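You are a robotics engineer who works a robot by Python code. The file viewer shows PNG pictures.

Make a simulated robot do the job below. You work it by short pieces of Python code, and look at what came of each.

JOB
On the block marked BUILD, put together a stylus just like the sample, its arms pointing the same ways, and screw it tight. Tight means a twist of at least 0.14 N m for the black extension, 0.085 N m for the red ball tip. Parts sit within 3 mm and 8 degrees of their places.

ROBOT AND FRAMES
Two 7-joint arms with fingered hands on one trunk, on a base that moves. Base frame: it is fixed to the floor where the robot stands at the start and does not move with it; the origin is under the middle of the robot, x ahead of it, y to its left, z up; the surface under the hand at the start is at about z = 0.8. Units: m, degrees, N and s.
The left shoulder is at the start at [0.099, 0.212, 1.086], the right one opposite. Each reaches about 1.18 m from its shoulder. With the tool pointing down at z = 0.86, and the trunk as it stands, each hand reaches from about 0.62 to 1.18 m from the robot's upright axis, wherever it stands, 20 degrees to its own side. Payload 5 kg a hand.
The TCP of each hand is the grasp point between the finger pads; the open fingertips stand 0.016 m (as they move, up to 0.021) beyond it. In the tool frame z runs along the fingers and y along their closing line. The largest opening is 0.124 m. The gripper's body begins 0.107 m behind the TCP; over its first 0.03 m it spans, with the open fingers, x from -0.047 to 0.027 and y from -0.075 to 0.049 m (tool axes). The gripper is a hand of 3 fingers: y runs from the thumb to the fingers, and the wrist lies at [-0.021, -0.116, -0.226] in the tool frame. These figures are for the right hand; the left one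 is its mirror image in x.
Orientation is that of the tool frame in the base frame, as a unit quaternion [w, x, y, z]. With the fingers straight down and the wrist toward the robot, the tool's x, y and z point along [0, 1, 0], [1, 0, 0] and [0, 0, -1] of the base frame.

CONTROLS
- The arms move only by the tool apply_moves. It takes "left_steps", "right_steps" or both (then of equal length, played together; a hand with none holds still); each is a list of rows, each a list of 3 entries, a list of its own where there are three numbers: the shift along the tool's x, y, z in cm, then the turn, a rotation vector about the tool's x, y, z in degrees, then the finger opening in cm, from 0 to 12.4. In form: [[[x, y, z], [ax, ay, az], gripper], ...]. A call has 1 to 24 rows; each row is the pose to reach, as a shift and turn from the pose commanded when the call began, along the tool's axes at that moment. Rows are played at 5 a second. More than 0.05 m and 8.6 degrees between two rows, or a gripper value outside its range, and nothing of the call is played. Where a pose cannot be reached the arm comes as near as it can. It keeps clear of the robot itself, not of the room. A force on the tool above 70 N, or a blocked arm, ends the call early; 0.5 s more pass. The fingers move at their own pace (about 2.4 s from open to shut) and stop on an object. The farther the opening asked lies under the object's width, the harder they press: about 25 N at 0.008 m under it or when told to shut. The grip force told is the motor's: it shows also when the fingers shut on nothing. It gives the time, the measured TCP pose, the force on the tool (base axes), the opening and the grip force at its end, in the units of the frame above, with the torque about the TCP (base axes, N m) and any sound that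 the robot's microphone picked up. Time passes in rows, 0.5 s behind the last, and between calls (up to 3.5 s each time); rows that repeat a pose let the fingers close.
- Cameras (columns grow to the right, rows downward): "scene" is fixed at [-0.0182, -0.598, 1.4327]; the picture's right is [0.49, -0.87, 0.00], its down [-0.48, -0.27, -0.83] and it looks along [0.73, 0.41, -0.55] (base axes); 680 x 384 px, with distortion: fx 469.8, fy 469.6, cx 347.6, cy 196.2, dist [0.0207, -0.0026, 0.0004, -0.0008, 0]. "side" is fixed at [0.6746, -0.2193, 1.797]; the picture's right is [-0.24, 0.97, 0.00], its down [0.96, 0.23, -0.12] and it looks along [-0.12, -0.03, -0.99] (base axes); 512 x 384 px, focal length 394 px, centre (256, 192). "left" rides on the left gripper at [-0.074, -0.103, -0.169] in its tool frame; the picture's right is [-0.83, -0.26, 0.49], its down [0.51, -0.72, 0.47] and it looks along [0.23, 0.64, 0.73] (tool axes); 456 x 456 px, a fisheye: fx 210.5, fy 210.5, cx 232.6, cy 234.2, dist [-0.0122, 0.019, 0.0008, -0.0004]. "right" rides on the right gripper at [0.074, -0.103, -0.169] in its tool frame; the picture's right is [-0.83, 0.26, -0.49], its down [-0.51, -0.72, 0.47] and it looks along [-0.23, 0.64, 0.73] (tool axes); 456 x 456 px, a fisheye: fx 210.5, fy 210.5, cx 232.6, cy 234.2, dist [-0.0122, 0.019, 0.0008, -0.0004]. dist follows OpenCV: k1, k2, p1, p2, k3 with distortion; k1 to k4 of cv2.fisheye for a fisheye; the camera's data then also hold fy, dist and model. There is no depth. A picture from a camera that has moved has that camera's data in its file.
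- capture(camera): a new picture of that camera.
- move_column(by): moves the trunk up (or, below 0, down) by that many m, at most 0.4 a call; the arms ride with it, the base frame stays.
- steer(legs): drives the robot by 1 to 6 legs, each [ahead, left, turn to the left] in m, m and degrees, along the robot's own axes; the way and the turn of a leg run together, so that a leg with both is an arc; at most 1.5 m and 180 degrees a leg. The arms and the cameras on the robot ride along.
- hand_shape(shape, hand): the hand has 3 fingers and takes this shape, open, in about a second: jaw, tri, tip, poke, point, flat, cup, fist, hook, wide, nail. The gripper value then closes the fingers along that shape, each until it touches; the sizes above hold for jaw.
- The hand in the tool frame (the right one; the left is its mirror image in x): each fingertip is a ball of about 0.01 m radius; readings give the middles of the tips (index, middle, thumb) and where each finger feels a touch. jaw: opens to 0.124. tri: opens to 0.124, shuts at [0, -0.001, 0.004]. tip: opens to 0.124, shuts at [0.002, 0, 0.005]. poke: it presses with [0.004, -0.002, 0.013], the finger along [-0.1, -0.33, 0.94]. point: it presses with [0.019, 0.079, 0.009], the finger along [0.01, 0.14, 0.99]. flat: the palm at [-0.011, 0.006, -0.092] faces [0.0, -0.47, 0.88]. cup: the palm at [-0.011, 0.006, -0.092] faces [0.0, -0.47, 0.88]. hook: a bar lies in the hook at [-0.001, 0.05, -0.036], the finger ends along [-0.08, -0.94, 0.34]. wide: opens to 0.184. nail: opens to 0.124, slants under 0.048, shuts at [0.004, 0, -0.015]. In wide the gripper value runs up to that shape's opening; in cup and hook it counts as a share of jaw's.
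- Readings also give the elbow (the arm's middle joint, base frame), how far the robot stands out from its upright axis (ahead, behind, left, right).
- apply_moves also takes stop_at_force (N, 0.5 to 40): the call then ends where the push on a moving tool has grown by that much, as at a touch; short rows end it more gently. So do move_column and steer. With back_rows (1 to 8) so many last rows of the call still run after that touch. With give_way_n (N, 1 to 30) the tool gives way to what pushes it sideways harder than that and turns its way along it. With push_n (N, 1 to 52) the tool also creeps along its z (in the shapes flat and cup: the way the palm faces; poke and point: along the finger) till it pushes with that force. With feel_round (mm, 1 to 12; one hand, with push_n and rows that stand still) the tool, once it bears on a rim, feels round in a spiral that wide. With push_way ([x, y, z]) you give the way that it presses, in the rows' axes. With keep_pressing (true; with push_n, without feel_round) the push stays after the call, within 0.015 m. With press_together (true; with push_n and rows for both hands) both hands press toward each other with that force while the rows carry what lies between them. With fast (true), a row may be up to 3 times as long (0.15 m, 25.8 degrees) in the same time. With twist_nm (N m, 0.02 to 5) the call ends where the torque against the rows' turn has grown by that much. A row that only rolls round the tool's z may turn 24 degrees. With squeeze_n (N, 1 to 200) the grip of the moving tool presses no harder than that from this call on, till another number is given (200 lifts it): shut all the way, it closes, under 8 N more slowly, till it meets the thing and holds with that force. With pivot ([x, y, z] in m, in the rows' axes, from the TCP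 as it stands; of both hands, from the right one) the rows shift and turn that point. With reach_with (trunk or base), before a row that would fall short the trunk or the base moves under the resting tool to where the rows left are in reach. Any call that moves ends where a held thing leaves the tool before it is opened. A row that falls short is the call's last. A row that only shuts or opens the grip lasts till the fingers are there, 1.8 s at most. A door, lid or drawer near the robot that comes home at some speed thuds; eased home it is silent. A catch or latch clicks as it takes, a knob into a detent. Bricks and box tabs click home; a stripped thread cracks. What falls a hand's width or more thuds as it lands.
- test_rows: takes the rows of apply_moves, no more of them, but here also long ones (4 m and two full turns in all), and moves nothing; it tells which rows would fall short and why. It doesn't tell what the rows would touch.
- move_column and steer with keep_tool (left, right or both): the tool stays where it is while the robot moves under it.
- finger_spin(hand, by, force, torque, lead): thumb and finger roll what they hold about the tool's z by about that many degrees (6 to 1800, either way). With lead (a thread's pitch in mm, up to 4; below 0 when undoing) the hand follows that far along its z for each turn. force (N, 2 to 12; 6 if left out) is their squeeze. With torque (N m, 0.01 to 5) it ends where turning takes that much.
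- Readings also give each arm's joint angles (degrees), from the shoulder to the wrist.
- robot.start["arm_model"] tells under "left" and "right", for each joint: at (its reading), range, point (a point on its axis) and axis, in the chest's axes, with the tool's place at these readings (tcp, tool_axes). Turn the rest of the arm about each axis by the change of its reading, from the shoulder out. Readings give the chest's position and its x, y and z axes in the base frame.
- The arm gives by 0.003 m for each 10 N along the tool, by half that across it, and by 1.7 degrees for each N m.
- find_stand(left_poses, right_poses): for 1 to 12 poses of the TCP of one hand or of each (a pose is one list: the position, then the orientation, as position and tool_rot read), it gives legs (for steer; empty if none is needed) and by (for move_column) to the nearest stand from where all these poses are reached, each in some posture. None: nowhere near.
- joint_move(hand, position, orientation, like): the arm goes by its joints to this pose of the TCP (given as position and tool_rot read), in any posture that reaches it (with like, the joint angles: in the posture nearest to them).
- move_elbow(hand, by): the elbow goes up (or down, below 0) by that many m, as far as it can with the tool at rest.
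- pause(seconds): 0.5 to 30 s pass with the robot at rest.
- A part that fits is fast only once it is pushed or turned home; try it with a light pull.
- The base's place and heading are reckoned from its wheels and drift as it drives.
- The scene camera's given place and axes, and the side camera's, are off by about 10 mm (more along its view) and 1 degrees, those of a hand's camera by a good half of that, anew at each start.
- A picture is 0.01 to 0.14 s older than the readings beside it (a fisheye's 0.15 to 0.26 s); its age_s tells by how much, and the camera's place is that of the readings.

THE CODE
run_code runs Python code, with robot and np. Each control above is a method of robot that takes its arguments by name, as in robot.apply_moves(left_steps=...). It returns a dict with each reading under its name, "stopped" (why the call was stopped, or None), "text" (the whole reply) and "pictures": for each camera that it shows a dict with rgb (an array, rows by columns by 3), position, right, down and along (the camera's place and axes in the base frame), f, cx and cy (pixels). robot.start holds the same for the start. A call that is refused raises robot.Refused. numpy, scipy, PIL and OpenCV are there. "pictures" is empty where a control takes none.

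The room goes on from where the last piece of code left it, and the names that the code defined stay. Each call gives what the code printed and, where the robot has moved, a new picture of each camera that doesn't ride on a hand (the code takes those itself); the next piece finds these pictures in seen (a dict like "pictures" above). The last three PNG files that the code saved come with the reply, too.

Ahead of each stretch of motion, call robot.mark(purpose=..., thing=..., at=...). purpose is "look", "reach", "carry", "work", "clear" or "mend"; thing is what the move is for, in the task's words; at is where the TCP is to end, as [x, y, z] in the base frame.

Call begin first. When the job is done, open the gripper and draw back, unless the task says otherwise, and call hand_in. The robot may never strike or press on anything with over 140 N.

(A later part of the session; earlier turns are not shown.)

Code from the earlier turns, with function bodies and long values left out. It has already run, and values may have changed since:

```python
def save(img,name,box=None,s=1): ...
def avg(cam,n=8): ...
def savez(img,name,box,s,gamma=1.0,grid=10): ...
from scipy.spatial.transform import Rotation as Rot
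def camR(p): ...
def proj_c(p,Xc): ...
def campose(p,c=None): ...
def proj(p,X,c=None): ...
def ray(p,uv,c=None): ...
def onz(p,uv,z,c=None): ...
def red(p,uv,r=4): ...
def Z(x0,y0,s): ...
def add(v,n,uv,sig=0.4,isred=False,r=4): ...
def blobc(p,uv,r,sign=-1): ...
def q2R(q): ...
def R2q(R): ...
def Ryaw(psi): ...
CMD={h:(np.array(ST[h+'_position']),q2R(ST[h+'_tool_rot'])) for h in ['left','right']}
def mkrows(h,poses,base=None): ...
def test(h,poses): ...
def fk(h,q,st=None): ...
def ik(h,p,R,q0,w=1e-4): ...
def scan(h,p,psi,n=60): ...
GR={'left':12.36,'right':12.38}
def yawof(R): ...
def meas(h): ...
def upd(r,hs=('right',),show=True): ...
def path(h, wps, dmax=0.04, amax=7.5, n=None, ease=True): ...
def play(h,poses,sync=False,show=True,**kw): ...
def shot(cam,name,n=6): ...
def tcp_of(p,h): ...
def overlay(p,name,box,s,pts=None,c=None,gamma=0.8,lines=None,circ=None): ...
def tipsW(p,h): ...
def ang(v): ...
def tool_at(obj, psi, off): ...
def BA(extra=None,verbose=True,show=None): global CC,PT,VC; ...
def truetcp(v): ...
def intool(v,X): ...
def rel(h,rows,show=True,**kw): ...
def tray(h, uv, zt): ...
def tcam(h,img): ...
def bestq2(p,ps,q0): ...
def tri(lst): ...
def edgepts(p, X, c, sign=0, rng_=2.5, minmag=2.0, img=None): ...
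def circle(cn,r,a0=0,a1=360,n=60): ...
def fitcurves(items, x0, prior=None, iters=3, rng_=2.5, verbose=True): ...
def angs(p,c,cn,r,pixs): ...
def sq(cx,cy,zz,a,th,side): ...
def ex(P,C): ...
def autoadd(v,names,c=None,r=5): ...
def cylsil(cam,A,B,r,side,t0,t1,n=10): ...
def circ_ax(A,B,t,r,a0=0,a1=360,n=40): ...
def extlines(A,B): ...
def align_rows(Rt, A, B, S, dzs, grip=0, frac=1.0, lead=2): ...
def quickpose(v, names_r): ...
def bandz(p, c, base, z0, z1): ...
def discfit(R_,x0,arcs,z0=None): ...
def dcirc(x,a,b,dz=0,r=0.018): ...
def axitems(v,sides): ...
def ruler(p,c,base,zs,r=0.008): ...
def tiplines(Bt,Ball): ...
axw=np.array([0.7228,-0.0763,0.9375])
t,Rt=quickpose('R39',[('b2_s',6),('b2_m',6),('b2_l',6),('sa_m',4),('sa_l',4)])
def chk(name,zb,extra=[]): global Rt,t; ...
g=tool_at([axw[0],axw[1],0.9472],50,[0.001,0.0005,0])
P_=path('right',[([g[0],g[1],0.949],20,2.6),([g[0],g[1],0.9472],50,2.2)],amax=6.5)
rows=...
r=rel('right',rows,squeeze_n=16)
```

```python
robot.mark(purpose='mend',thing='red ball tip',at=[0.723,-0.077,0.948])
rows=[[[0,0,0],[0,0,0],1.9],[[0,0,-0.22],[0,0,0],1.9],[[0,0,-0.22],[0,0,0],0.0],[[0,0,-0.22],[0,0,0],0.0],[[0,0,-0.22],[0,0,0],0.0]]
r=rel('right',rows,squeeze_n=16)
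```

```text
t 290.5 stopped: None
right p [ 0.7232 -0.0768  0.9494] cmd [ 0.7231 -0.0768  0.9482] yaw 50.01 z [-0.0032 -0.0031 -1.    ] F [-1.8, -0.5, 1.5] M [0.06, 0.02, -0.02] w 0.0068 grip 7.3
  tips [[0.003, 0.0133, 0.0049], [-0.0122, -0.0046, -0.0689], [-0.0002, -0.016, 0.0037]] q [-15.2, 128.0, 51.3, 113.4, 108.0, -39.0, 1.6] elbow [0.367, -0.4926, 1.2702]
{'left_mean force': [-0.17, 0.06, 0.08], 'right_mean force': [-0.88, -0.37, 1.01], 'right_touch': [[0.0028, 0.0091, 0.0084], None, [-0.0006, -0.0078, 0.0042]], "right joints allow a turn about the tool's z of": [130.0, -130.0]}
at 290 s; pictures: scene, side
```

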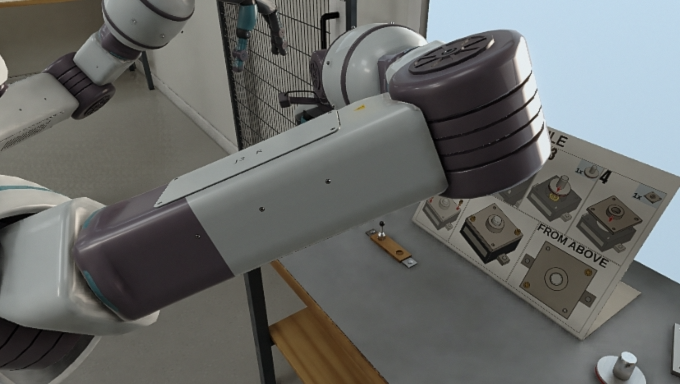

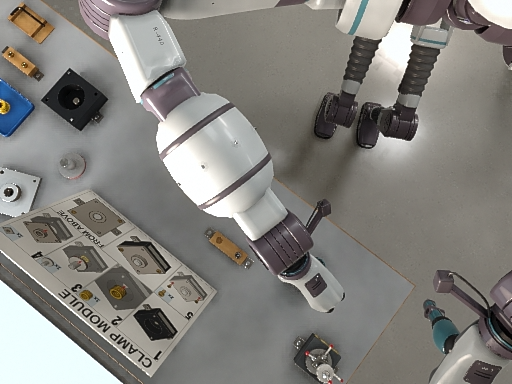

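```python
robot.mark(purpose='work',thing='red ball tip',at=[0.723,-0.077,0.949])
r=rel('right',[[[0,-0.02,-0.07],[0,0,0],0.0]]*4,squeeze_n=16)
R44=shot('right','R44',8)
overlay(tcam('right',R44['rgb']),'a.png',(205,245,280,310),13,[],CC['right'],gamma=0.8)
```

```text
t 291.8 stopped: None
right p [ 0.7232 -0.0773  0.9494] cmd [ 0.723  -0.077   0.9489] yaw 50.01 z [-0.0032 -0.0031 -1.    ] F [-2.8, 2.0, -0.8] M [0.07, 0.0, -0.02] w 0.0074 grip 8.2
  tips [[0.003, 0.0133, 0.0049], [-0.0121, -0.004, -0.0716], [0.0009, -0.0145, 0.0047]] q [-15.2, 127.9, 51.3, 113.4, 108.0, -39.1, 1.5] elbow [0.3669, -0.4934, 1.271]
{'left_mean force': [0.11, -0.49, 0.16], 'right_mean force': [-1.91, 1.45, -0.12], 'right_touch': [[0.0032, 0.0075, 0.0078], None, [0.0003, -0.0065, 0.0038]], "right joints allow a turn about the tool's z of": [130.0, -130.0]}
at 292 s; pictures: scene, side, a.png
```

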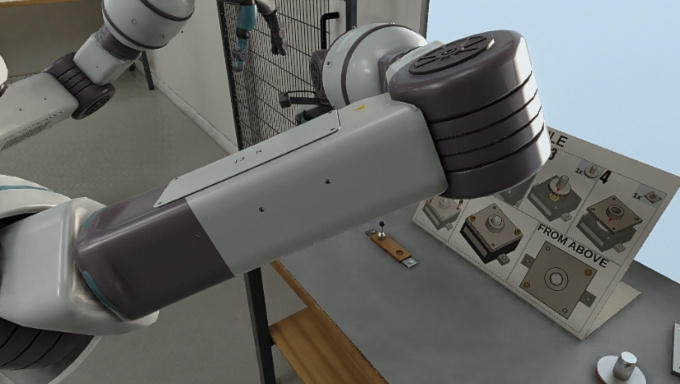

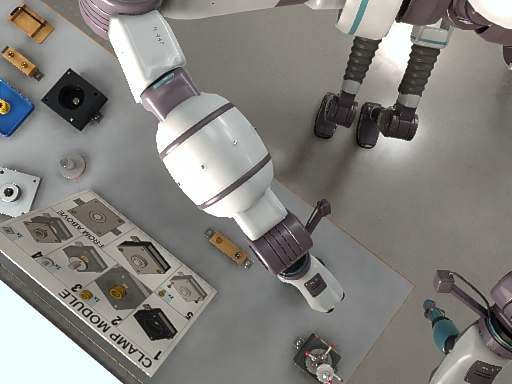

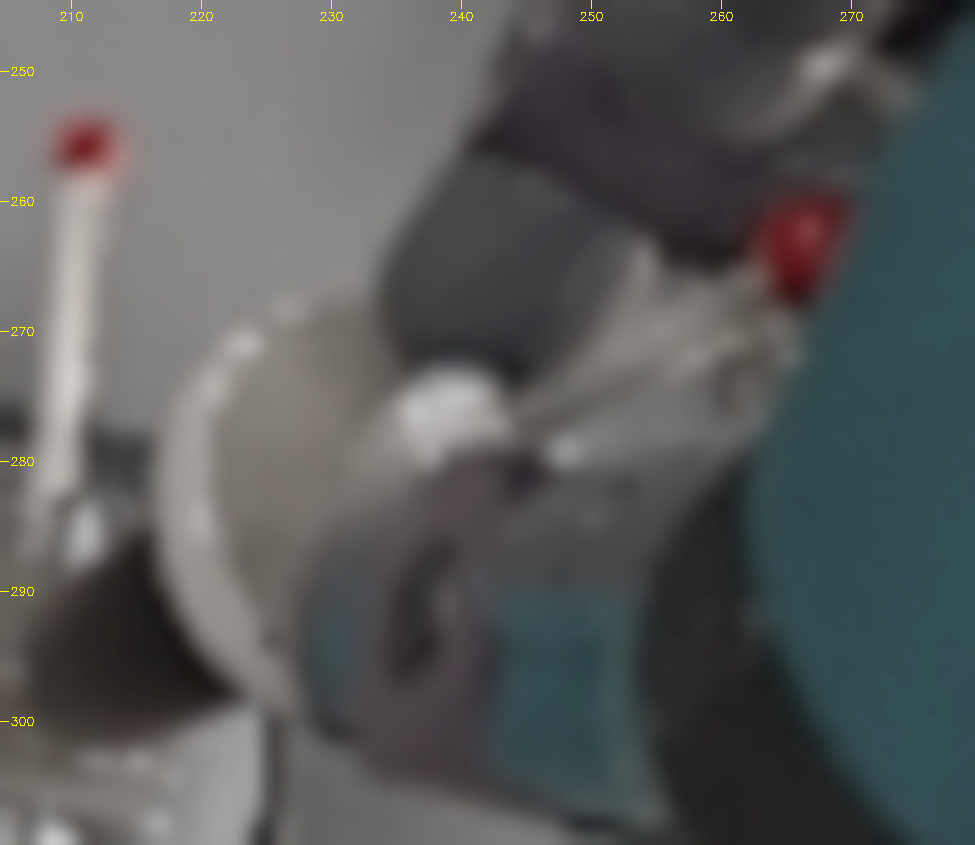

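```python
rows=[[[0,0,0],[0,0,float(a)],0] for a in [1,2.5]+list(np.linspace(4.5,44,20))+[45,45]]
r=rel('right',rows,twist_nm=0.12,pivot=[0.0015,0.0005,0.005]); CMD['right']=meas('right')
R45=shot('right','R45',8)
overlay(tcam('right',R45['rgb']),'a.png',(205,245,280,310),13,[],CC['right'],gamma=0.8)
```

```text
t 297.7 stopped: None
right p [ 0.7215 -0.0765  0.9485] cmd [ 0.723  -0.077   0.9489] yaw 5.11 z [ 0.0015 -0.0013 -1.    ] F [0.2, 4.9, -1.8] M [0.07, 0.0, 0.04] w 0.0063 grip 15.2
  tips [[0.0031, 0.0119, 0.005], [-0.0121, -0.004, -0.0716], [0.0031, -0.0145, 0.0041]] q [-6.4, 136.7, 42.8, 122.3, 74.1, -49.5, 76.8] elbow [0.372, -0.4415, 1.3451]
{'right_touch': [[0.001, 0.0075, 0.0056], None, [0.0003, -0.0061, 0.0027]], "right joints allow a turn about the tool's z of": [80.0, -170.0]}
at 298 s; pictures: scene, side, a.png
```

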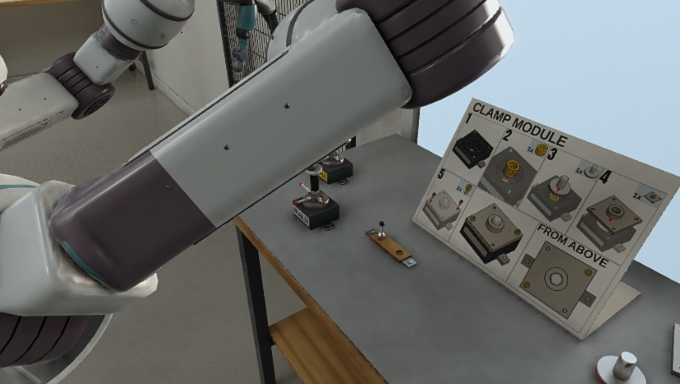

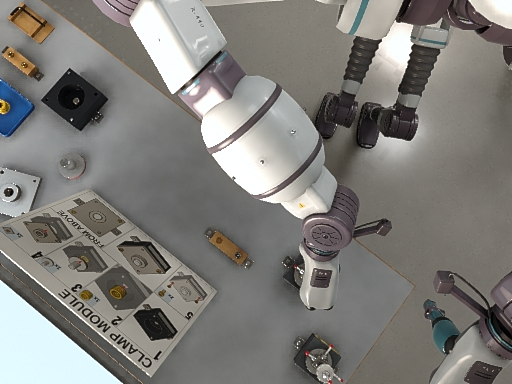

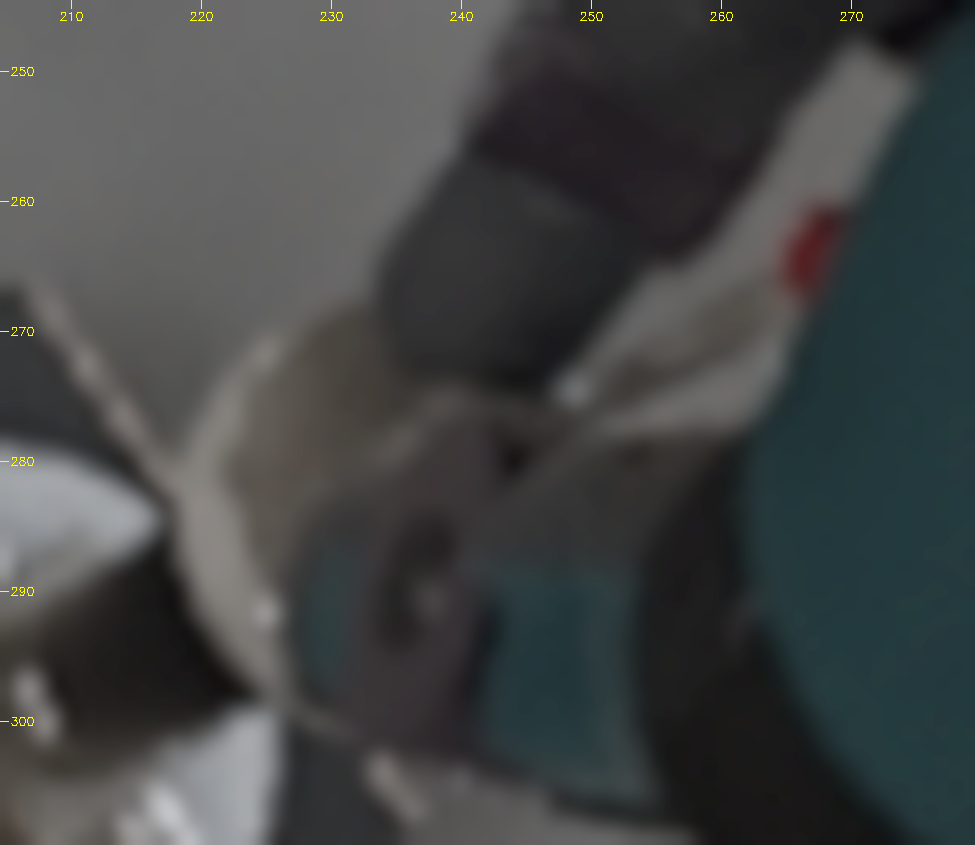

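```python
def restroke(name,yaw_to,zt,off=(0.0018,0.0005)):
    global t,Rt
    p0,R_=CMD['right']; y0=yawof(R_)
    g=tool_at([axw[0],axw[1],zt],yaw_to,[off[0],off[1],0])
    first=[(p0,R_,2.0)]
    GR['right']=2.0
    P_=first+path('right',[([(g[0]+p0[0])/2,(g[1]+p0[1])/2,zt+0.003],(y0+yaw_to)/2,3.0),([g[0],g[1],zt],yaw_to,2.0)],amax=7.8); P_+=[P_[-1]]*2; print(len(P_))
    r=test('right',P_)
    if 'every row is in reach' in r['text']:
        r=play('right',P_)
        p=shot('right',name,10)
        ub=None
        t,Rt=quickpose(name,[('b2_s',6),('b2_m',6)]); print(t,yawof(Rt),Rt[:,2],'axis at pinch',intool(name,[axw[0],axw[1],t[2]-0.005]))
        B_=intool(name,[axw[0],axw[1],0.9305]); A_=intool(name,[axw[0],axw[1],0.984])
        overlay(tcam('right',p['rgb']),'a.png',(205,245,280,310),13,[],CC['right'],gamma=0.8,lines=tiplines(B_,A_)+[circ_ax(B_,A_,0,0.018)],circ=[(A_,0.004)])
CMD['right']=(np.array([0.7229,-0.077,0.9489]),meas('right')[1])
restroke('R46',95,0.9488)
```

```text
16
every row is in reach
right fingertips at the last pose, as now bent (base frame): [[0.72, -0.065, 0.944], [0.736, -0.079, 1.02], [0.722, -0.091, 0.945]]
t 303.1 stopped: None
right p [ 0.7242 -0.0772  0.948 ] cmd [ 0.7246 -0.0766  0.9488] yaw 94.93 z [-0.0019 -0.0021 -1.    ] F [0.7, 0.7, 0.0] M [-0.03, -0.02, 0.01] w 0.0183 grip 0.2
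  tips [[0.0021, 0.0194, 0.0049], [-0.013, -0.004, -0.0563], [-0.0002, -0.0205, 0.0041]] q [-30.9, 130.2, 68.0, 98.5, 135.4, -62.3, -59.3] elbow [0.4204, -0.4789, 1.2116]
{'left_mean force': [-0.03, 0.12, 0.09], 'right_mean force': [0.08, -0.68, -0.35], "right joints allow a turn about the tool's z of": [170.0, -80.0]}
R46 dpose [-0.3185 -0.3725 -0.3369] [ 0.062  -0.0617  0.0509] res [[-0.04, 0.1], [0.02, -0.13]]
[ 0.7236 -0.0756  0.9495] 94.91223890133855 [-0.0015 -0.001  -1.    ] axis at pinch [ 0.0009 -0.0006  0.005 ]
at 303 s; pictures: scene, side, a.png
```

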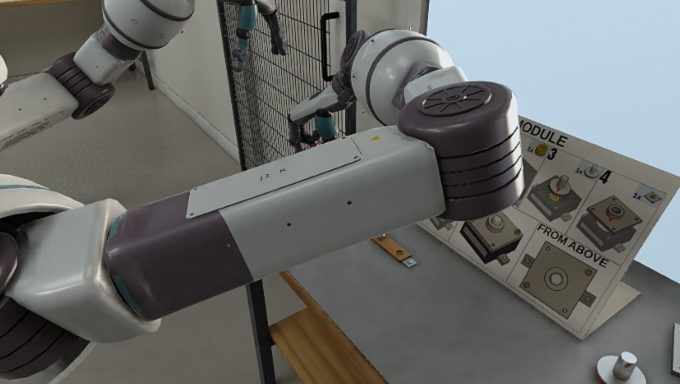

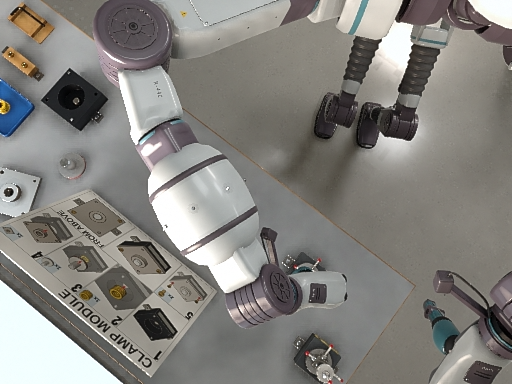

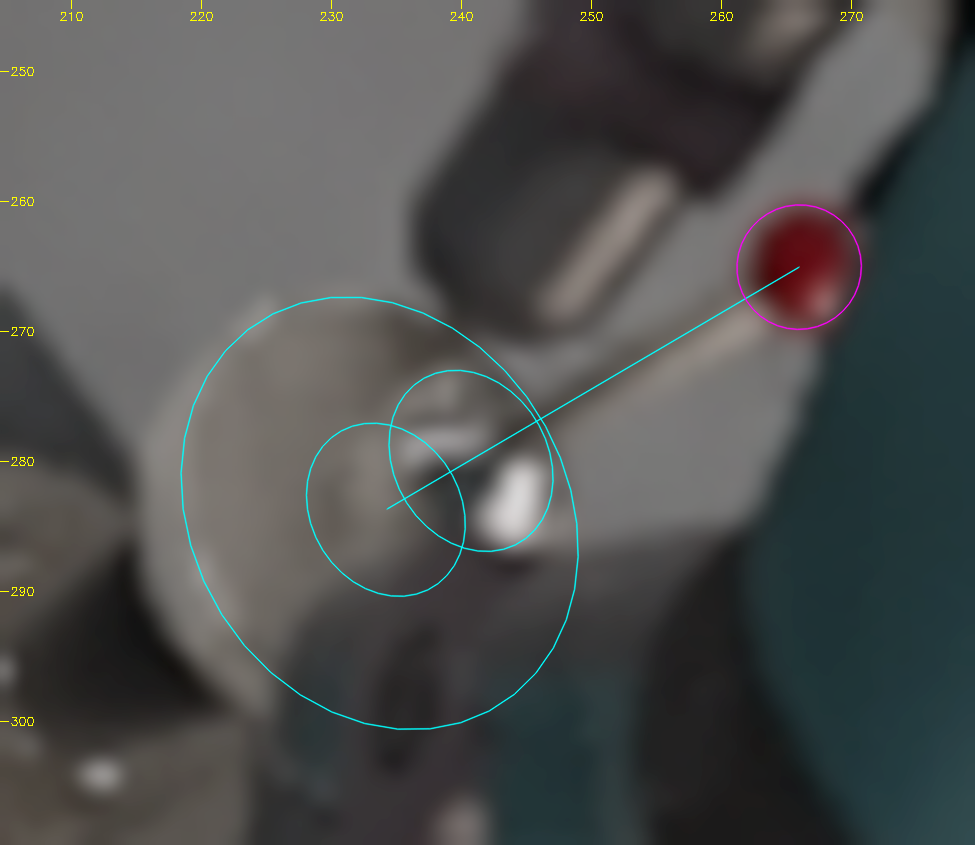

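```python
rows=[[[-0.1,-0.09,0.0],[0,0,0],1.6],[[-0.1,-0.09,0.0],[0,0,0],0.0],[[-0.1,-0.09,0.0],[0,0,0],0.0],[[-0.1,-0.09,0.0],[0,0,0],0.0],[[-0.1,-0.09,0.0],[0,0,0],0.0]]
r=rel('right',rows,squeeze_n=16)
tc=r.get('right_touch')
if tc and tc[0] and tc[2] and tc[0][1]<0.011 and tc[2][1]>-0.010:
    rows=[[[0,0,0],[0,0,float(a)],0] for a in [1.5,4]+list(np.linspace(7.5,84,20))+[86]]
    r=rel('right',rows,twist_nm=0.12,pivot=[0.0014,0.0005,0.005]); CMD['right']=meas('right')
R47=shot('right','R47',8)
overlay(tcam('right',R47['rgb']),'a.png',(205,245,280,310),13,[],CC['right'],gamma=0.8)
```

```text
t 305.2 stopped: None
right p [ 0.7247 -0.0771  0.9474] cmd [ 0.7257 -0.0775  0.9488] yaw 94.93 z [-0.0039 -0.0022 -1.    ] F [0.7, -1.6, 0.3] M [0.02, 0.0, -0.03] w 0.0107 grip 16.0
  tips [[0.0034, 0.0139, 0.006], [-0.0118, -0.0037, -0.0695], [-0.0004, -0.0153, 0.0025]] q [-31.0, 130.2, 68.0, 98.2, 135.5, -62.4, -59.4] elbow [0.4209, -0.4737, 1.2088]
{'left_mean force': [0.03, -0.15, 0.15], 'right_mean force': [1.24, -1.24, -0.01], 'right_touch': [[0.0027, 0.0065, 0.0046], None, [0.0009, -0.0069, 0.0024]], "right joints allow a turn about the tool's z of": [170.0, -80.0]}
t 312.4 stopped: None
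right p [ 0.7221 -0.0773  0.9485] cmd [ 0.7257 -0.0775  0.9488] yaw 8.92 z [ 0.  0. -1.] F [-2.4, 2.2, 0.4] M [0.02, 0.03, 0.03] w 0.01 grip 15.5
  tips [[0.0046, 0.0129, 0.0036], [-0.0111, -0.0027, -0.0704], [0.0041, -0.0137, 0.004]] q [-7.0, 135.4, 43.2, 121.8, 75.2, -47.7, 71.5] elbow [0.3699, -0.4502, 1.3367]
{'right_touch': [[0.0024, 0.0072, 0.0047], None, [0.0017, -0.0067, 0.0032]], "right joints allow a turn about the tool's z of": [90.0, -170.0]}
at 312 s; pictures: scene, side, a.png
```

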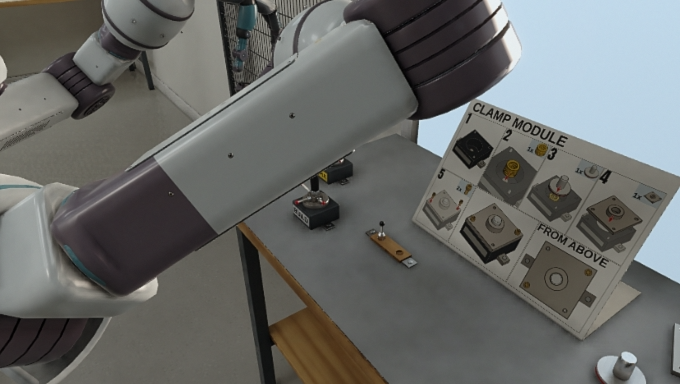

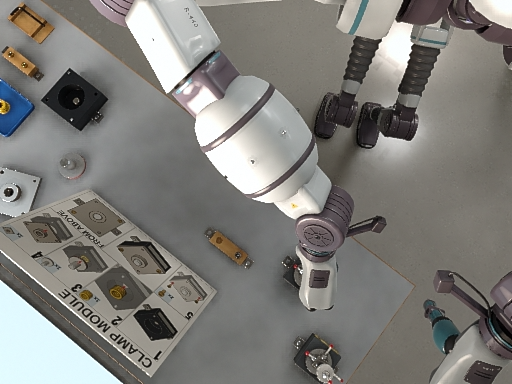

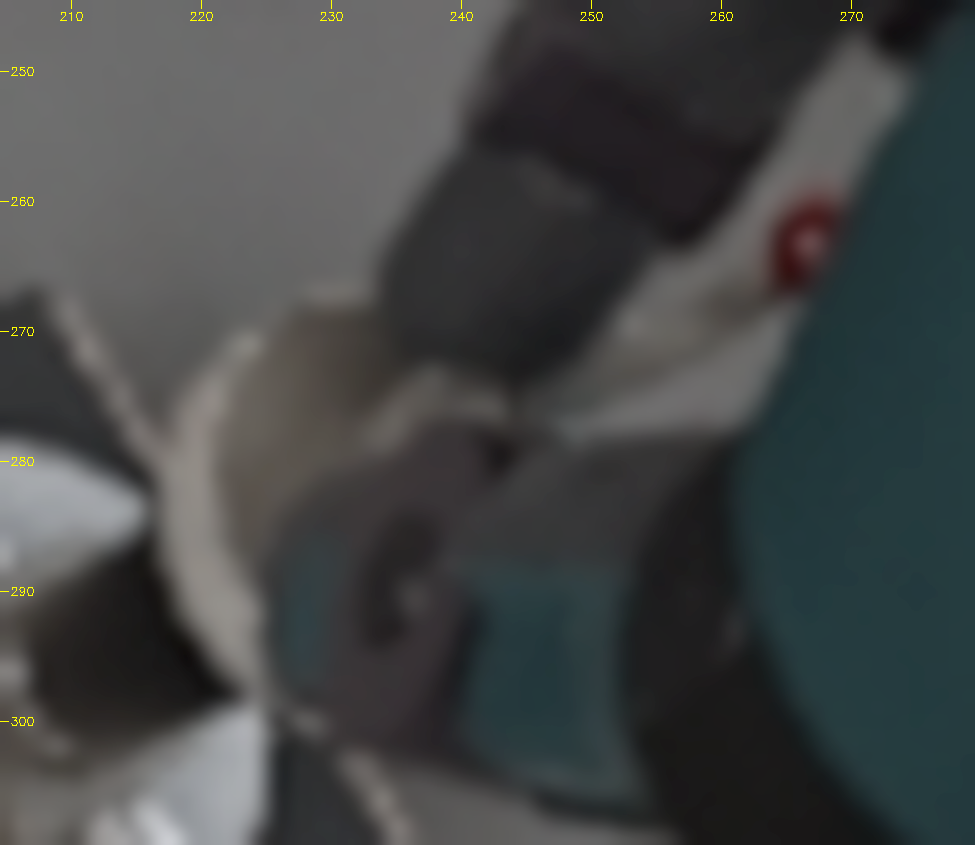

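```python
def stroke(name,deg,tw):
    global r
    rows=[[[0,0,0],[0,0,float(a)],0] for a in [2,6]+list(np.linspace(11,deg-2,21))+[deg]]
    tr=robot.test_rows(right_steps=rows)['text']
    if 'every row is in reach' not in tr: print(tr); return
    r=rel('right',rows,twist_nm=tw,pivot=[0.0014,0.0005,0.005]); CMD['right']=meas('right')
    print(r['text'].split('chest axes')[1][70:])
    p=shot('right',name,8)
    overlay(tcam('right',p['rgb']),'b.png',(205,245,280,310),13,[],CC['right'],gamma=0.8)
CMD['right']=(np.array([0.7229,-0.0777,0.9488]),meas('right')[1])
restroke('R48',130,0.9486)
```

```text
20
every row is in reach
right fingertips at the last pose, as now bent (base frame): [[0.713, -0.069, 0.945], [0.736, -0.071, 1.02], [0.73, -0.09, 0.945]]
t 317.4 stopped: None
right p [ 0.7245 -0.0758  0.9494] cmd [ 0.7245 -0.0755  0.9486] yaw 129.77 z [ 0.0005  0.0044 -1.    ] F [-0.6, 0.4, 1.6] M [0.01, -0.01, -0.06] w 0.0195 grip 0.1
  tips [[0.0021, 0.02, 0.0052], [-0.0136, -0.0047, -0.0557], [-0.0005, -0.0198, 0.0042]] q [-36.4, 137.7, 73.5, 87.9, 140.3, -84.7, -89.6] elbow [0.4697, -0.428, 1.1948]
{'left_mean force': [0.46, 0.1, -0.38], 'right_mean force': [0.0, 0.01, -0.14], "right joints allow a turn about the tool's z of": [210.0, -50.0]}
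R48 dpose [ 0.2323  0.8879 -0.6592] [-0.061  -0.0636 -0.2179] res [[0.18, 0.61], [-0.2, -0.49]]
[ 0.7256 -0.0757  0.9489] 129.84606533765108 [ 0.0037  0.0033 -1.    ] axis at pinch [0.0026 0.0013 0.005 ]
at 317 s; pictures: scene, side, a.png
```

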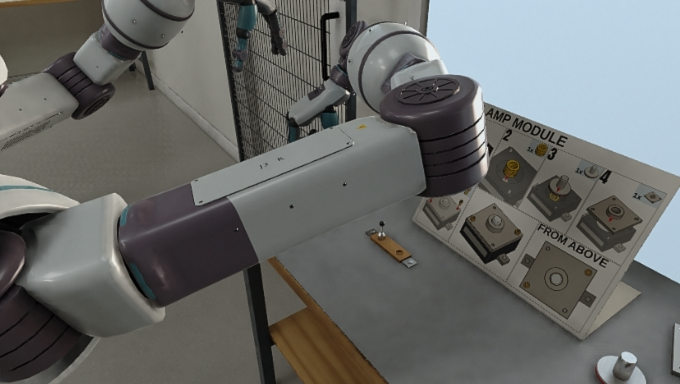

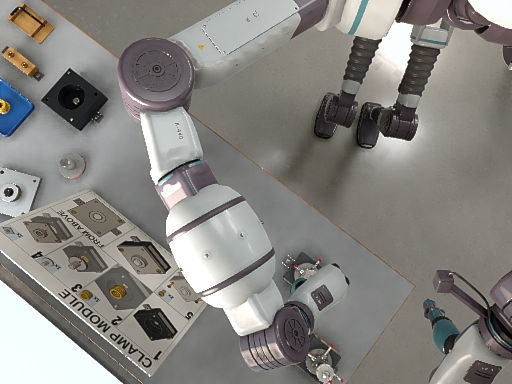

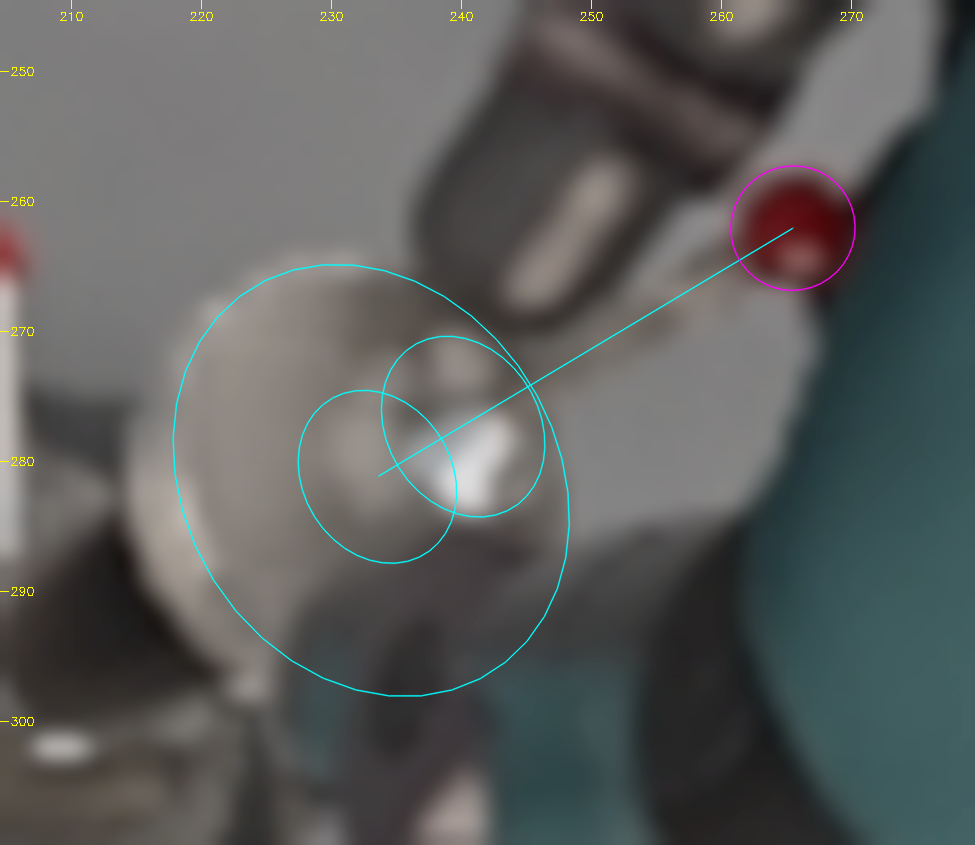

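```python
def gripbase(dx,dy,dz=0.0):
    global r
    rows=[[[dx,dy,dz],[0,0,0],1.6]]+[[[dx,dy,dz],[0,0,0],0.0]]*4
    r=rel('right',rows,squeeze_n=16); tc=r.get('right_touch')
    return bool(tc and tc[0] and tc[2] and tc[0][1]<0.011 and tc[2][1]>-0.010)
if gripbase(0.07,0.08,0.03): stroke('R49',122,0.12)
```

```text
t 319.3 stopped: None
right p [ 0.724  -0.0761  0.9489] cmd [ 0.7234 -0.0754  0.9483] yaw 129.62 z [ 0.0012  0.0026 -1.    ] F [-0.2, 0.6, 1.4] M [0.0, 0.05, 0.0] w 0.0109 grip 15.8
  tips [[0.0026, 0.0143, 0.0054], [-0.0128, -0.0035, -0.0688], [-0.0006, -0.0151, 0.0023]] q [-36.4, 137.6, 73.4, 88.0, 140.4, -84.7, -89.5] elbow [0.4712, -0.4274, 1.1946]
{'left_mean force': [-0.21, 0.03, 0.04], 'right_mean force': [-0.23, 0.25, -0.1], 'right_touch': [[0.0026, 0.0074, 0.0047], None, [0.0017, -0.0069, 0.0033]], "right joints allow a turn about the tool's z of": [210.0, -50.0]}
t 325.0 stopped: None
right p [ 0.7219 -0.0765  0.9477] cmd [ 0.7234 -0.0754  0.9483] yaw 8.11 z [ 0.0013  0.0015 -1.    ] F [-0.2, 10.0, 0.8] M [0.06, -0.01, 0.04] w 0.0102 grip 15.9
  tips [[0.0047, 0.012, 0.0058], [-0.0126, -0.0027, -0.071], [0.0041, -0.0128, 0.0026]] q [-6.3, 135.8, 42.6, 122.1, 75.2, -47.4, 72.9] elbow [0.3701, -0.4469, 1.3358]
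{'right_touch': [[0.0021, 0.0074, 0.0046], None, [0.0012, -0.0064, 0.0022]], "right joints allow a turn about the tool's z of": [90.0, -170.0]}
, 0.8095]]
at 325 s; pictures: scene, side, b.png
```

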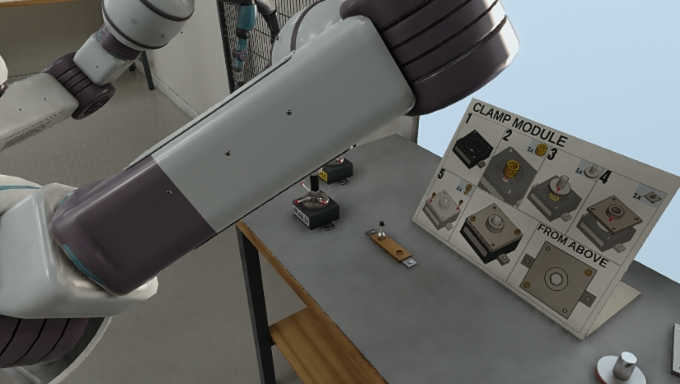

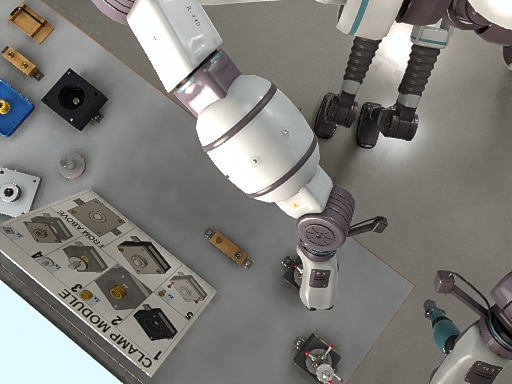

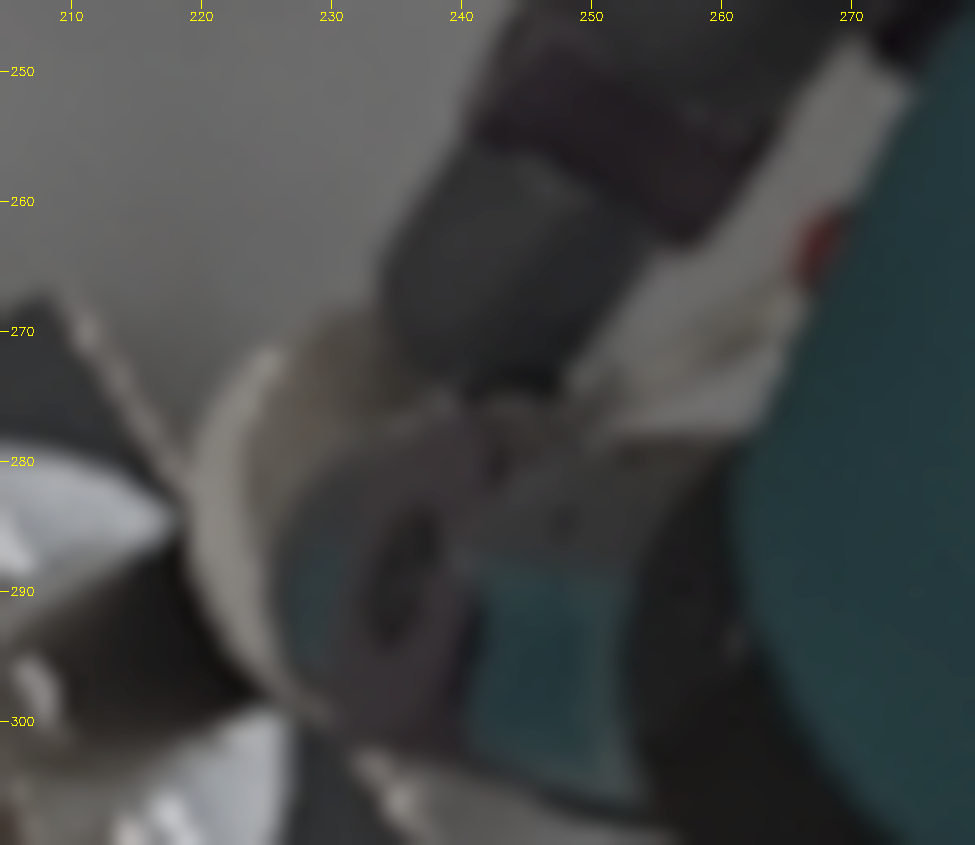

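```python
CMD['right']=(np.array([0.7226,-0.0780,0.9483]),meas('right')[1])
restroke('R50',125,0.9484)
```

```text
19
every row is in reach
right fingertips at the last pose, as now bent (base frame): [[0.713, -0.069, 0.943], [0.736, -0.071, 1.019], [0.728, -0.089, 0.945]]
t 330.2 stopped: None
right p [ 0.7234 -0.0757  0.9484] cmd [ 0.7246 -0.0757  0.9484] yaw 124.66 z [ 0.  0. -1.] F [-0.2, -0.2, 0.3] M [-0.01, -0.02, -0.01] w 0.0208 grip 0.1
  tips [[0.0018, 0.0195, 0.0051], [-0.0132, -0.0054, -0.0555], [0.0006, -0.0207, 0.0044]] q [-35.5, 136.6, 72.6, 89.4, 140.4, -81.5, -85.6] elbow [0.4623, -0.4372, 1.1992]
{'left_mean force': [0.39, -0.13, -0.13], 'right_mean force': [0.25, -0.49, -0.04], "right joints allow a turn about the tool's z of": [200.0, -50.0]}
R50 dpose [ 0.3546  0.3455 -0.4237] [ 0.0397 -0.0691 -0.2562] res [[0.36, 0.51], [-0.39, -0.52]]
[ 0.724  -0.0757  0.9493] 124.93751868538665 [ 0.0032  0.0006 -1.    ] axis at pinch [0.0013 0.0002 0.005 ]
at 330 s; pictures: scene, side, a.png
```

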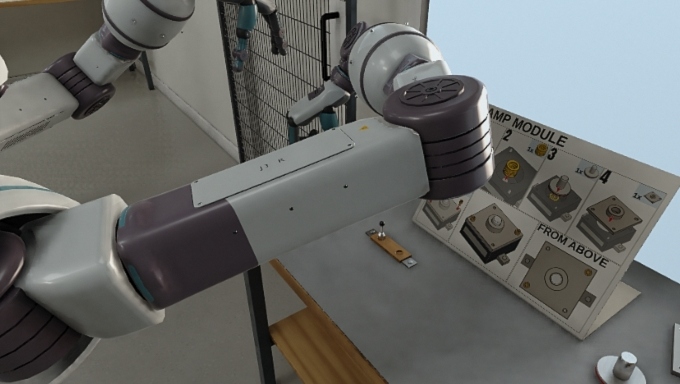

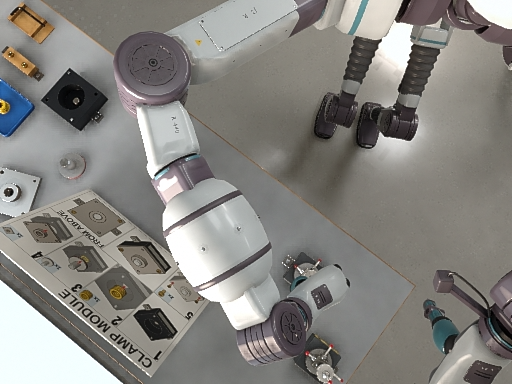

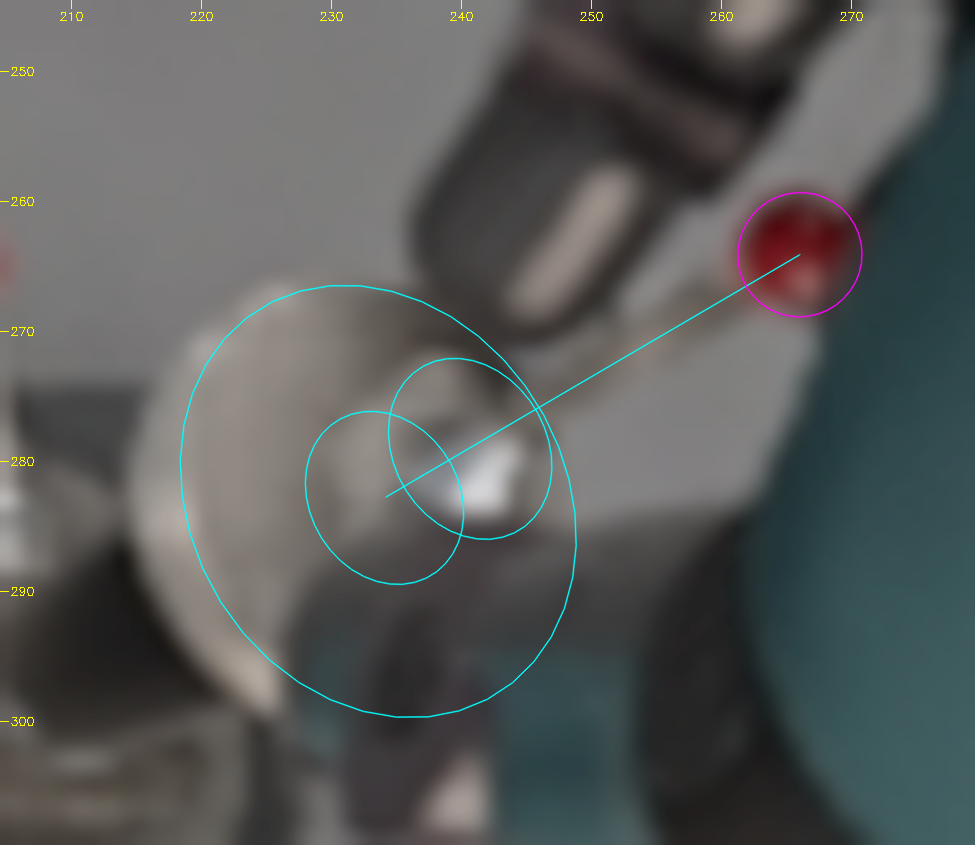

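```python
if gripbase(-0.01,-0.02,0.03): stroke('R51',116,0.12)
```

```text
t 331.7 stopped: None
right p [ 0.7238 -0.0761  0.9481] cmd [ 0.7248 -0.0758  0.9481] yaw 124.55 z [-0.0019 -0.0006 -1.    ] F [-0.8, -1.3, 0.7] M [-0.01, 0.0, 0.04] w 0.0145 grip 16.1
  tips [[0.0026, 0.0136, 0.0041], [-0.0123, -0.0044, -0.0673], [-0.0002, -0.0153, 0.0021]] q [-35.5, 136.6, 72.5, 89.3, 140.4, -81.5, -85.5] elbow [0.462, -0.4359, 1.1967]
{'left_mean force': [0.0, 0.46, -0.33], 'right_mean force': [0.17, -0.69, -0.05], 'right_touch': [[0.0023, 0.0068, 0.0039], None, [0.0012, -0.0062, 0.0032]], "right joints allow a turn about the tool's z of": [200.0, -50.0]}
t 336.9 stopped: None
right p [ 0.7218 -0.0742  0.9477] cmd [ 0.7248 -0.0758  0.9481] yaw 9.01 z [-0.0002  0.0028 -1.    ] F [-2.0, 13.2, 0.1] M [0.02, 0.04, 0.03] w 0.0108 grip 16.0
  tips [[0.0023, 0.0108, 0.004], [-0.0125, -0.0027, -0.0719], [0.0031, -0.0121, 0.0024]] q [-6.4, 135.9, 42.6, 122.0, 75.3, -47.0, 72.1] elbow [0.3679, -0.4471, 1.3392]
{'right_touch': [[-0.0009, 0.0057, 0.0027], None, [-0.0015, -0.0053, 0.0031]], "right joints allow a turn about the tool's z of": [90.0, -170.0]}
 0.8098]]
at 337 s; pictures: scene, side, b.png
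```

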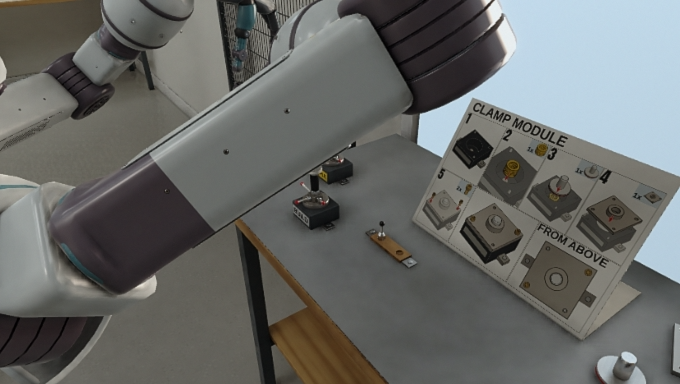

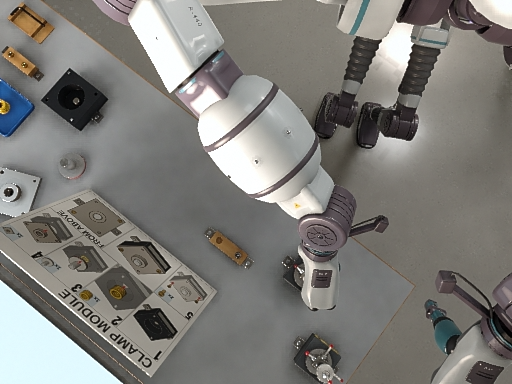

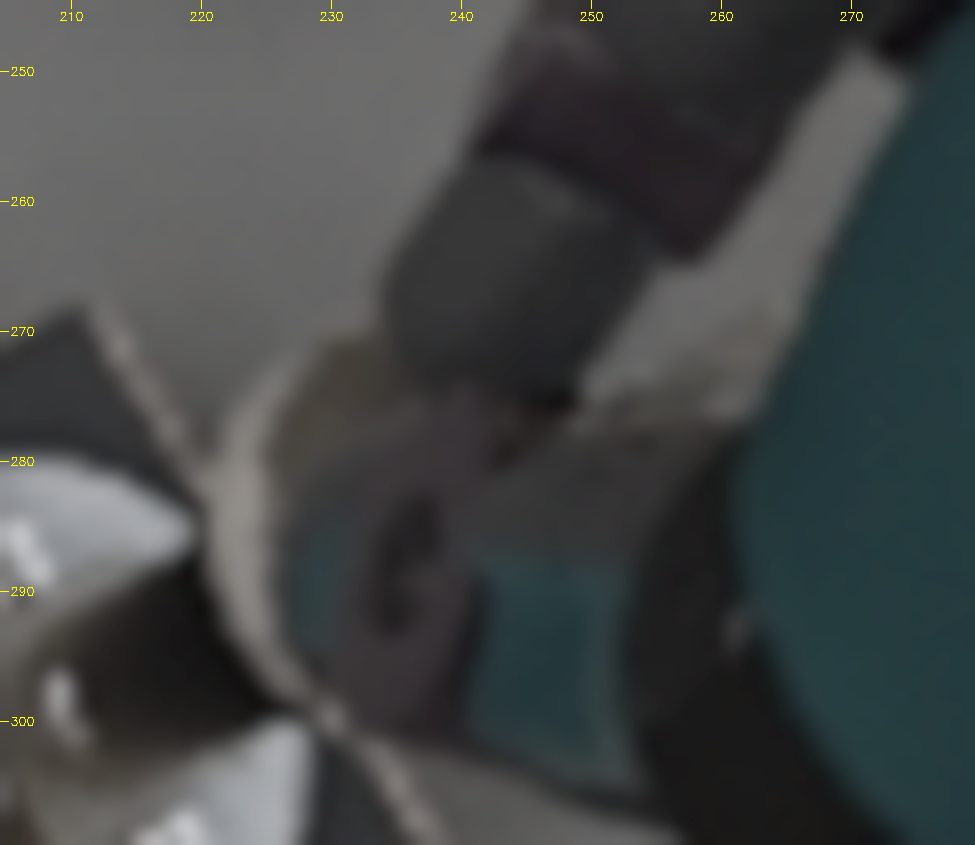

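```python
CMD['right']=(np.array([0.7226,-0.0776,0.9483]),meas('right')[1])
restroke('R52',100,0.9486,off=(0.0016,0.0005))
S52=shot('scene','S52',16)
savez(S52['rgb'],'b.png',(285,125,345,190),14,0.8)
```

```text
16
every row is in reach
right fingertips at the last pose, as now bent (base frame): [[0.719, -0.067, 0.944], [0.737, -0.078, 1.019], [0.723, -0.089, 0.945]]
t 342.3 stopped: None
right p [ 0.7242 -0.0762  0.9493] cmd [ 0.7245 -0.0765  0.9486] yaw 99.98 z [-0.0038 -0.0023 -1.    ] F [0.7, -0.3, 0.9] M [-0.02, 0.03, -0.01] w 0.019 grip 0.0
  tips [[0.0024, 0.0205, 0.005], [-0.0137, -0.0043, -0.0572], [-0.0002, -0.0213, 0.0048]] q [-31.9, 131.2, 69.1, 96.7, 136.8, -65.6, -64.2] elbow [0.4276, -0.4681, 1.2062]
{'left_mean force': [0.06, -0.14, 0.02], 'right_mean force': [-0.66, -0.06, 0.33], "right joints allow a turn about the tool's z of": [180.0, -70.0]}
R52 dpose [0.7401 0.9736 0.1127] [-0.127   0.0311 -0.2821] res [[0.49, -0.01], [-0.42, 0.06]]
[ 0.7244 -0.0765  0.9492] 100.12310109007223 [ 0.0034 -0.0033 -1.    ] axis at pinch [0.0015 0.0005 0.005 ]
at 342 s; pictures: scene, side, a.png, b.png
```

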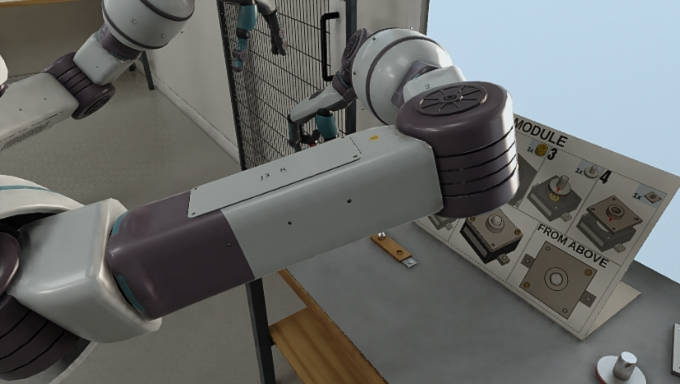

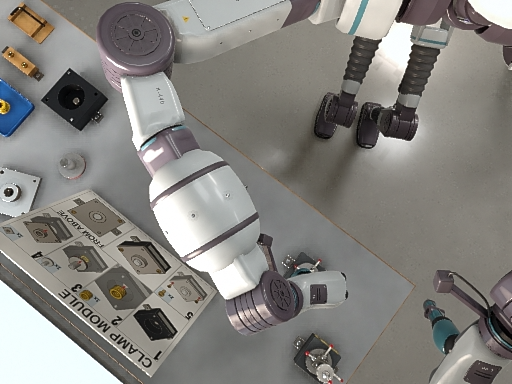

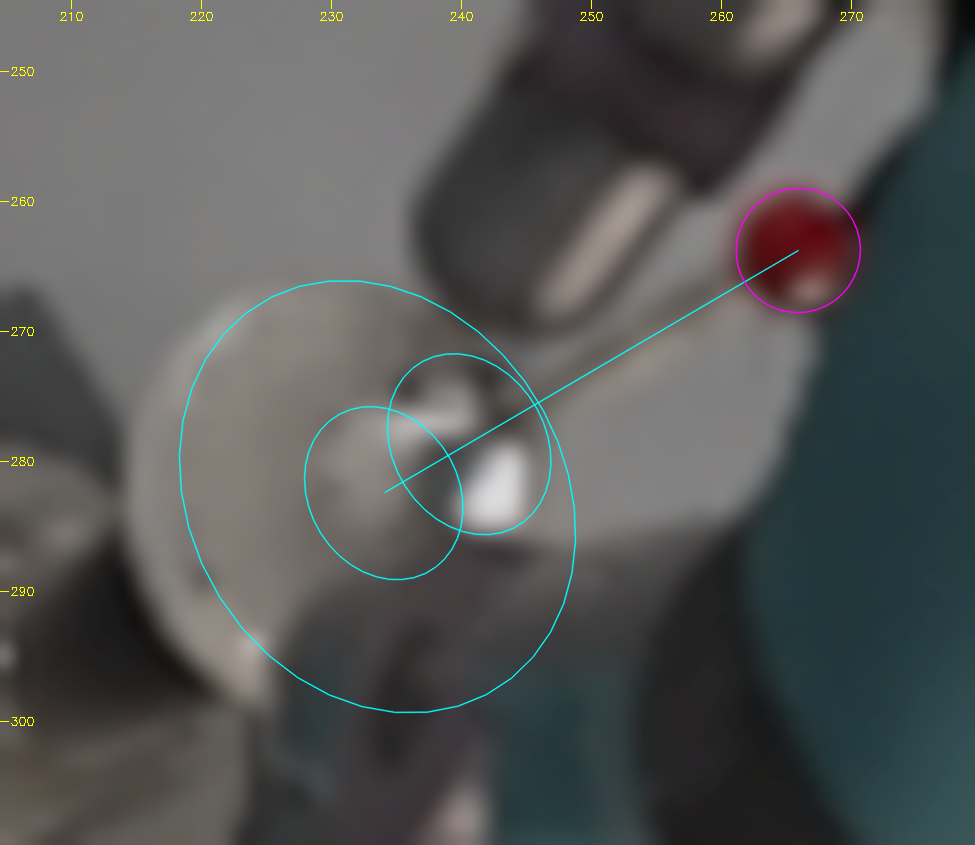

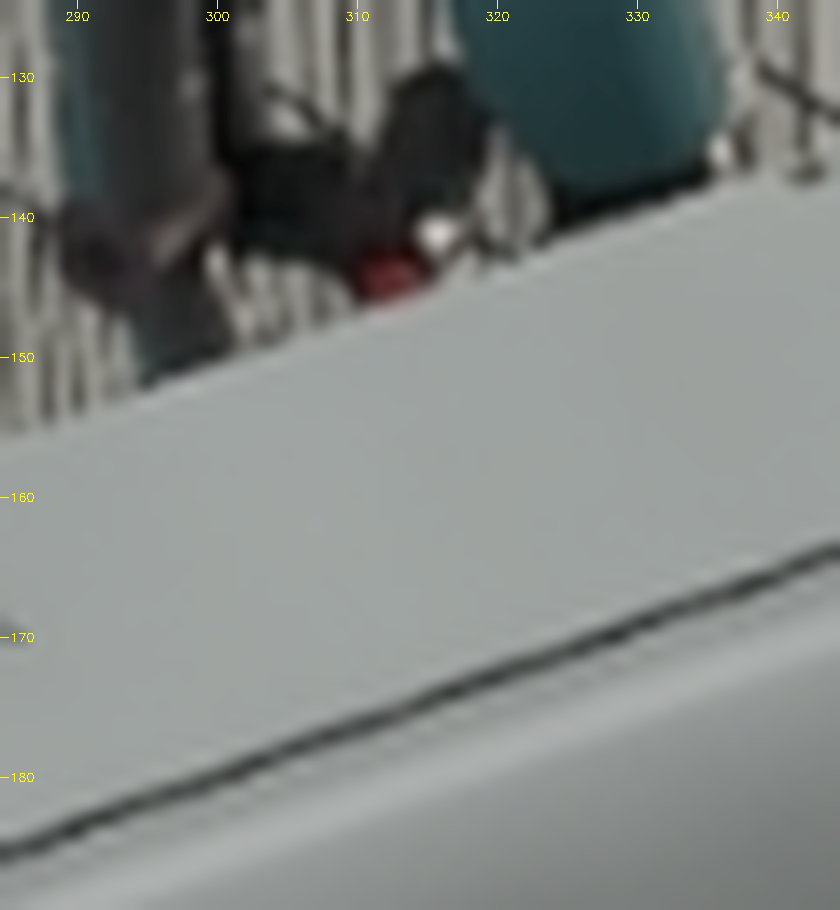

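```python
print(red(S52,(312.3,144.3),3),proj(S52,[axw[0],axw[1],0.984],CC['scene']))
r=robot.finger_spin(hand='right',by=360,force=9,lead=0.2); upd(r); CMD['right']=meas('right')
S53=shot('scene','S53',16); print(red(S53,(312.3,144.3),3))
savez(S53['rgb'],'b.png',(285,125,345,190),14,0.8)
p=shot('right','R53',10)
t,Rt=quickpose('R53',[('b2_s',6),('b2_m',6)]); print(t,yawof(Rt),Rt[:,2],'axis at pinch',intool('R53',[axw[0],axw[1],t[2]-0.005]))
B_=intool('R53',[axw[0],axw[1],0.9305]); A_=intool('R53',[axw[0],axw[1],0.984])
overlay(tcam('right',p['rgb']),'a.png',(205,245,280,310),13,[],CC['right'],gamma=0.8,lines=tiplines(B_,A_)+[circ_ax(B_,A_,0,0.018)],circ=[(A_,0.004)])
```

```text
[312.4845 144.4586] [[312.2886 144.8603]]
t 367.0 stopped: None
right p [ 0.7244 -0.0762  0.9491] cmd [ 0.7245 -0.0765  0.9486] yaw 99.98 z [-0.0038 -0.0023 -1.    ] F [-0.8, 0.0, -0.4] M [0.02, -0.04, -0.04] w 0.0139 grip 0.1
  tips [[0.0083, 0.0165, 0.0047], [-0.0127, -0.0029, -0.0612], [-0.0069, -0.0182, 0.0036]] q [-31.9, 131.2, 69.1, 96.7, 136.8, -65.6, -64.1] elbow [0.4276, -0.4681, 1.2062]
{'left_mean force': [-0.15, 0.06, 0.07], 'right_mean force': [-0.08, -0.83, 0.14], 'fingers rolled': 362.0, 'strokes': 11}
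[312.454  144.4021]
R53 dpose [ 0.8443  0.7585 -0.832 ] [-0.0862  0.0078 -0.2808] res [[0.46, 0.37], [-0.41, -0.3]]
[ 0.7243 -0.0768  0.9499] 100.07232323990769 [ 0.0021 -0.0037 -1.    ] axis at pinch [0.0014 0.0008 0.005 ]
at 367 s; pictures: scene, side, b.png, a.png
```

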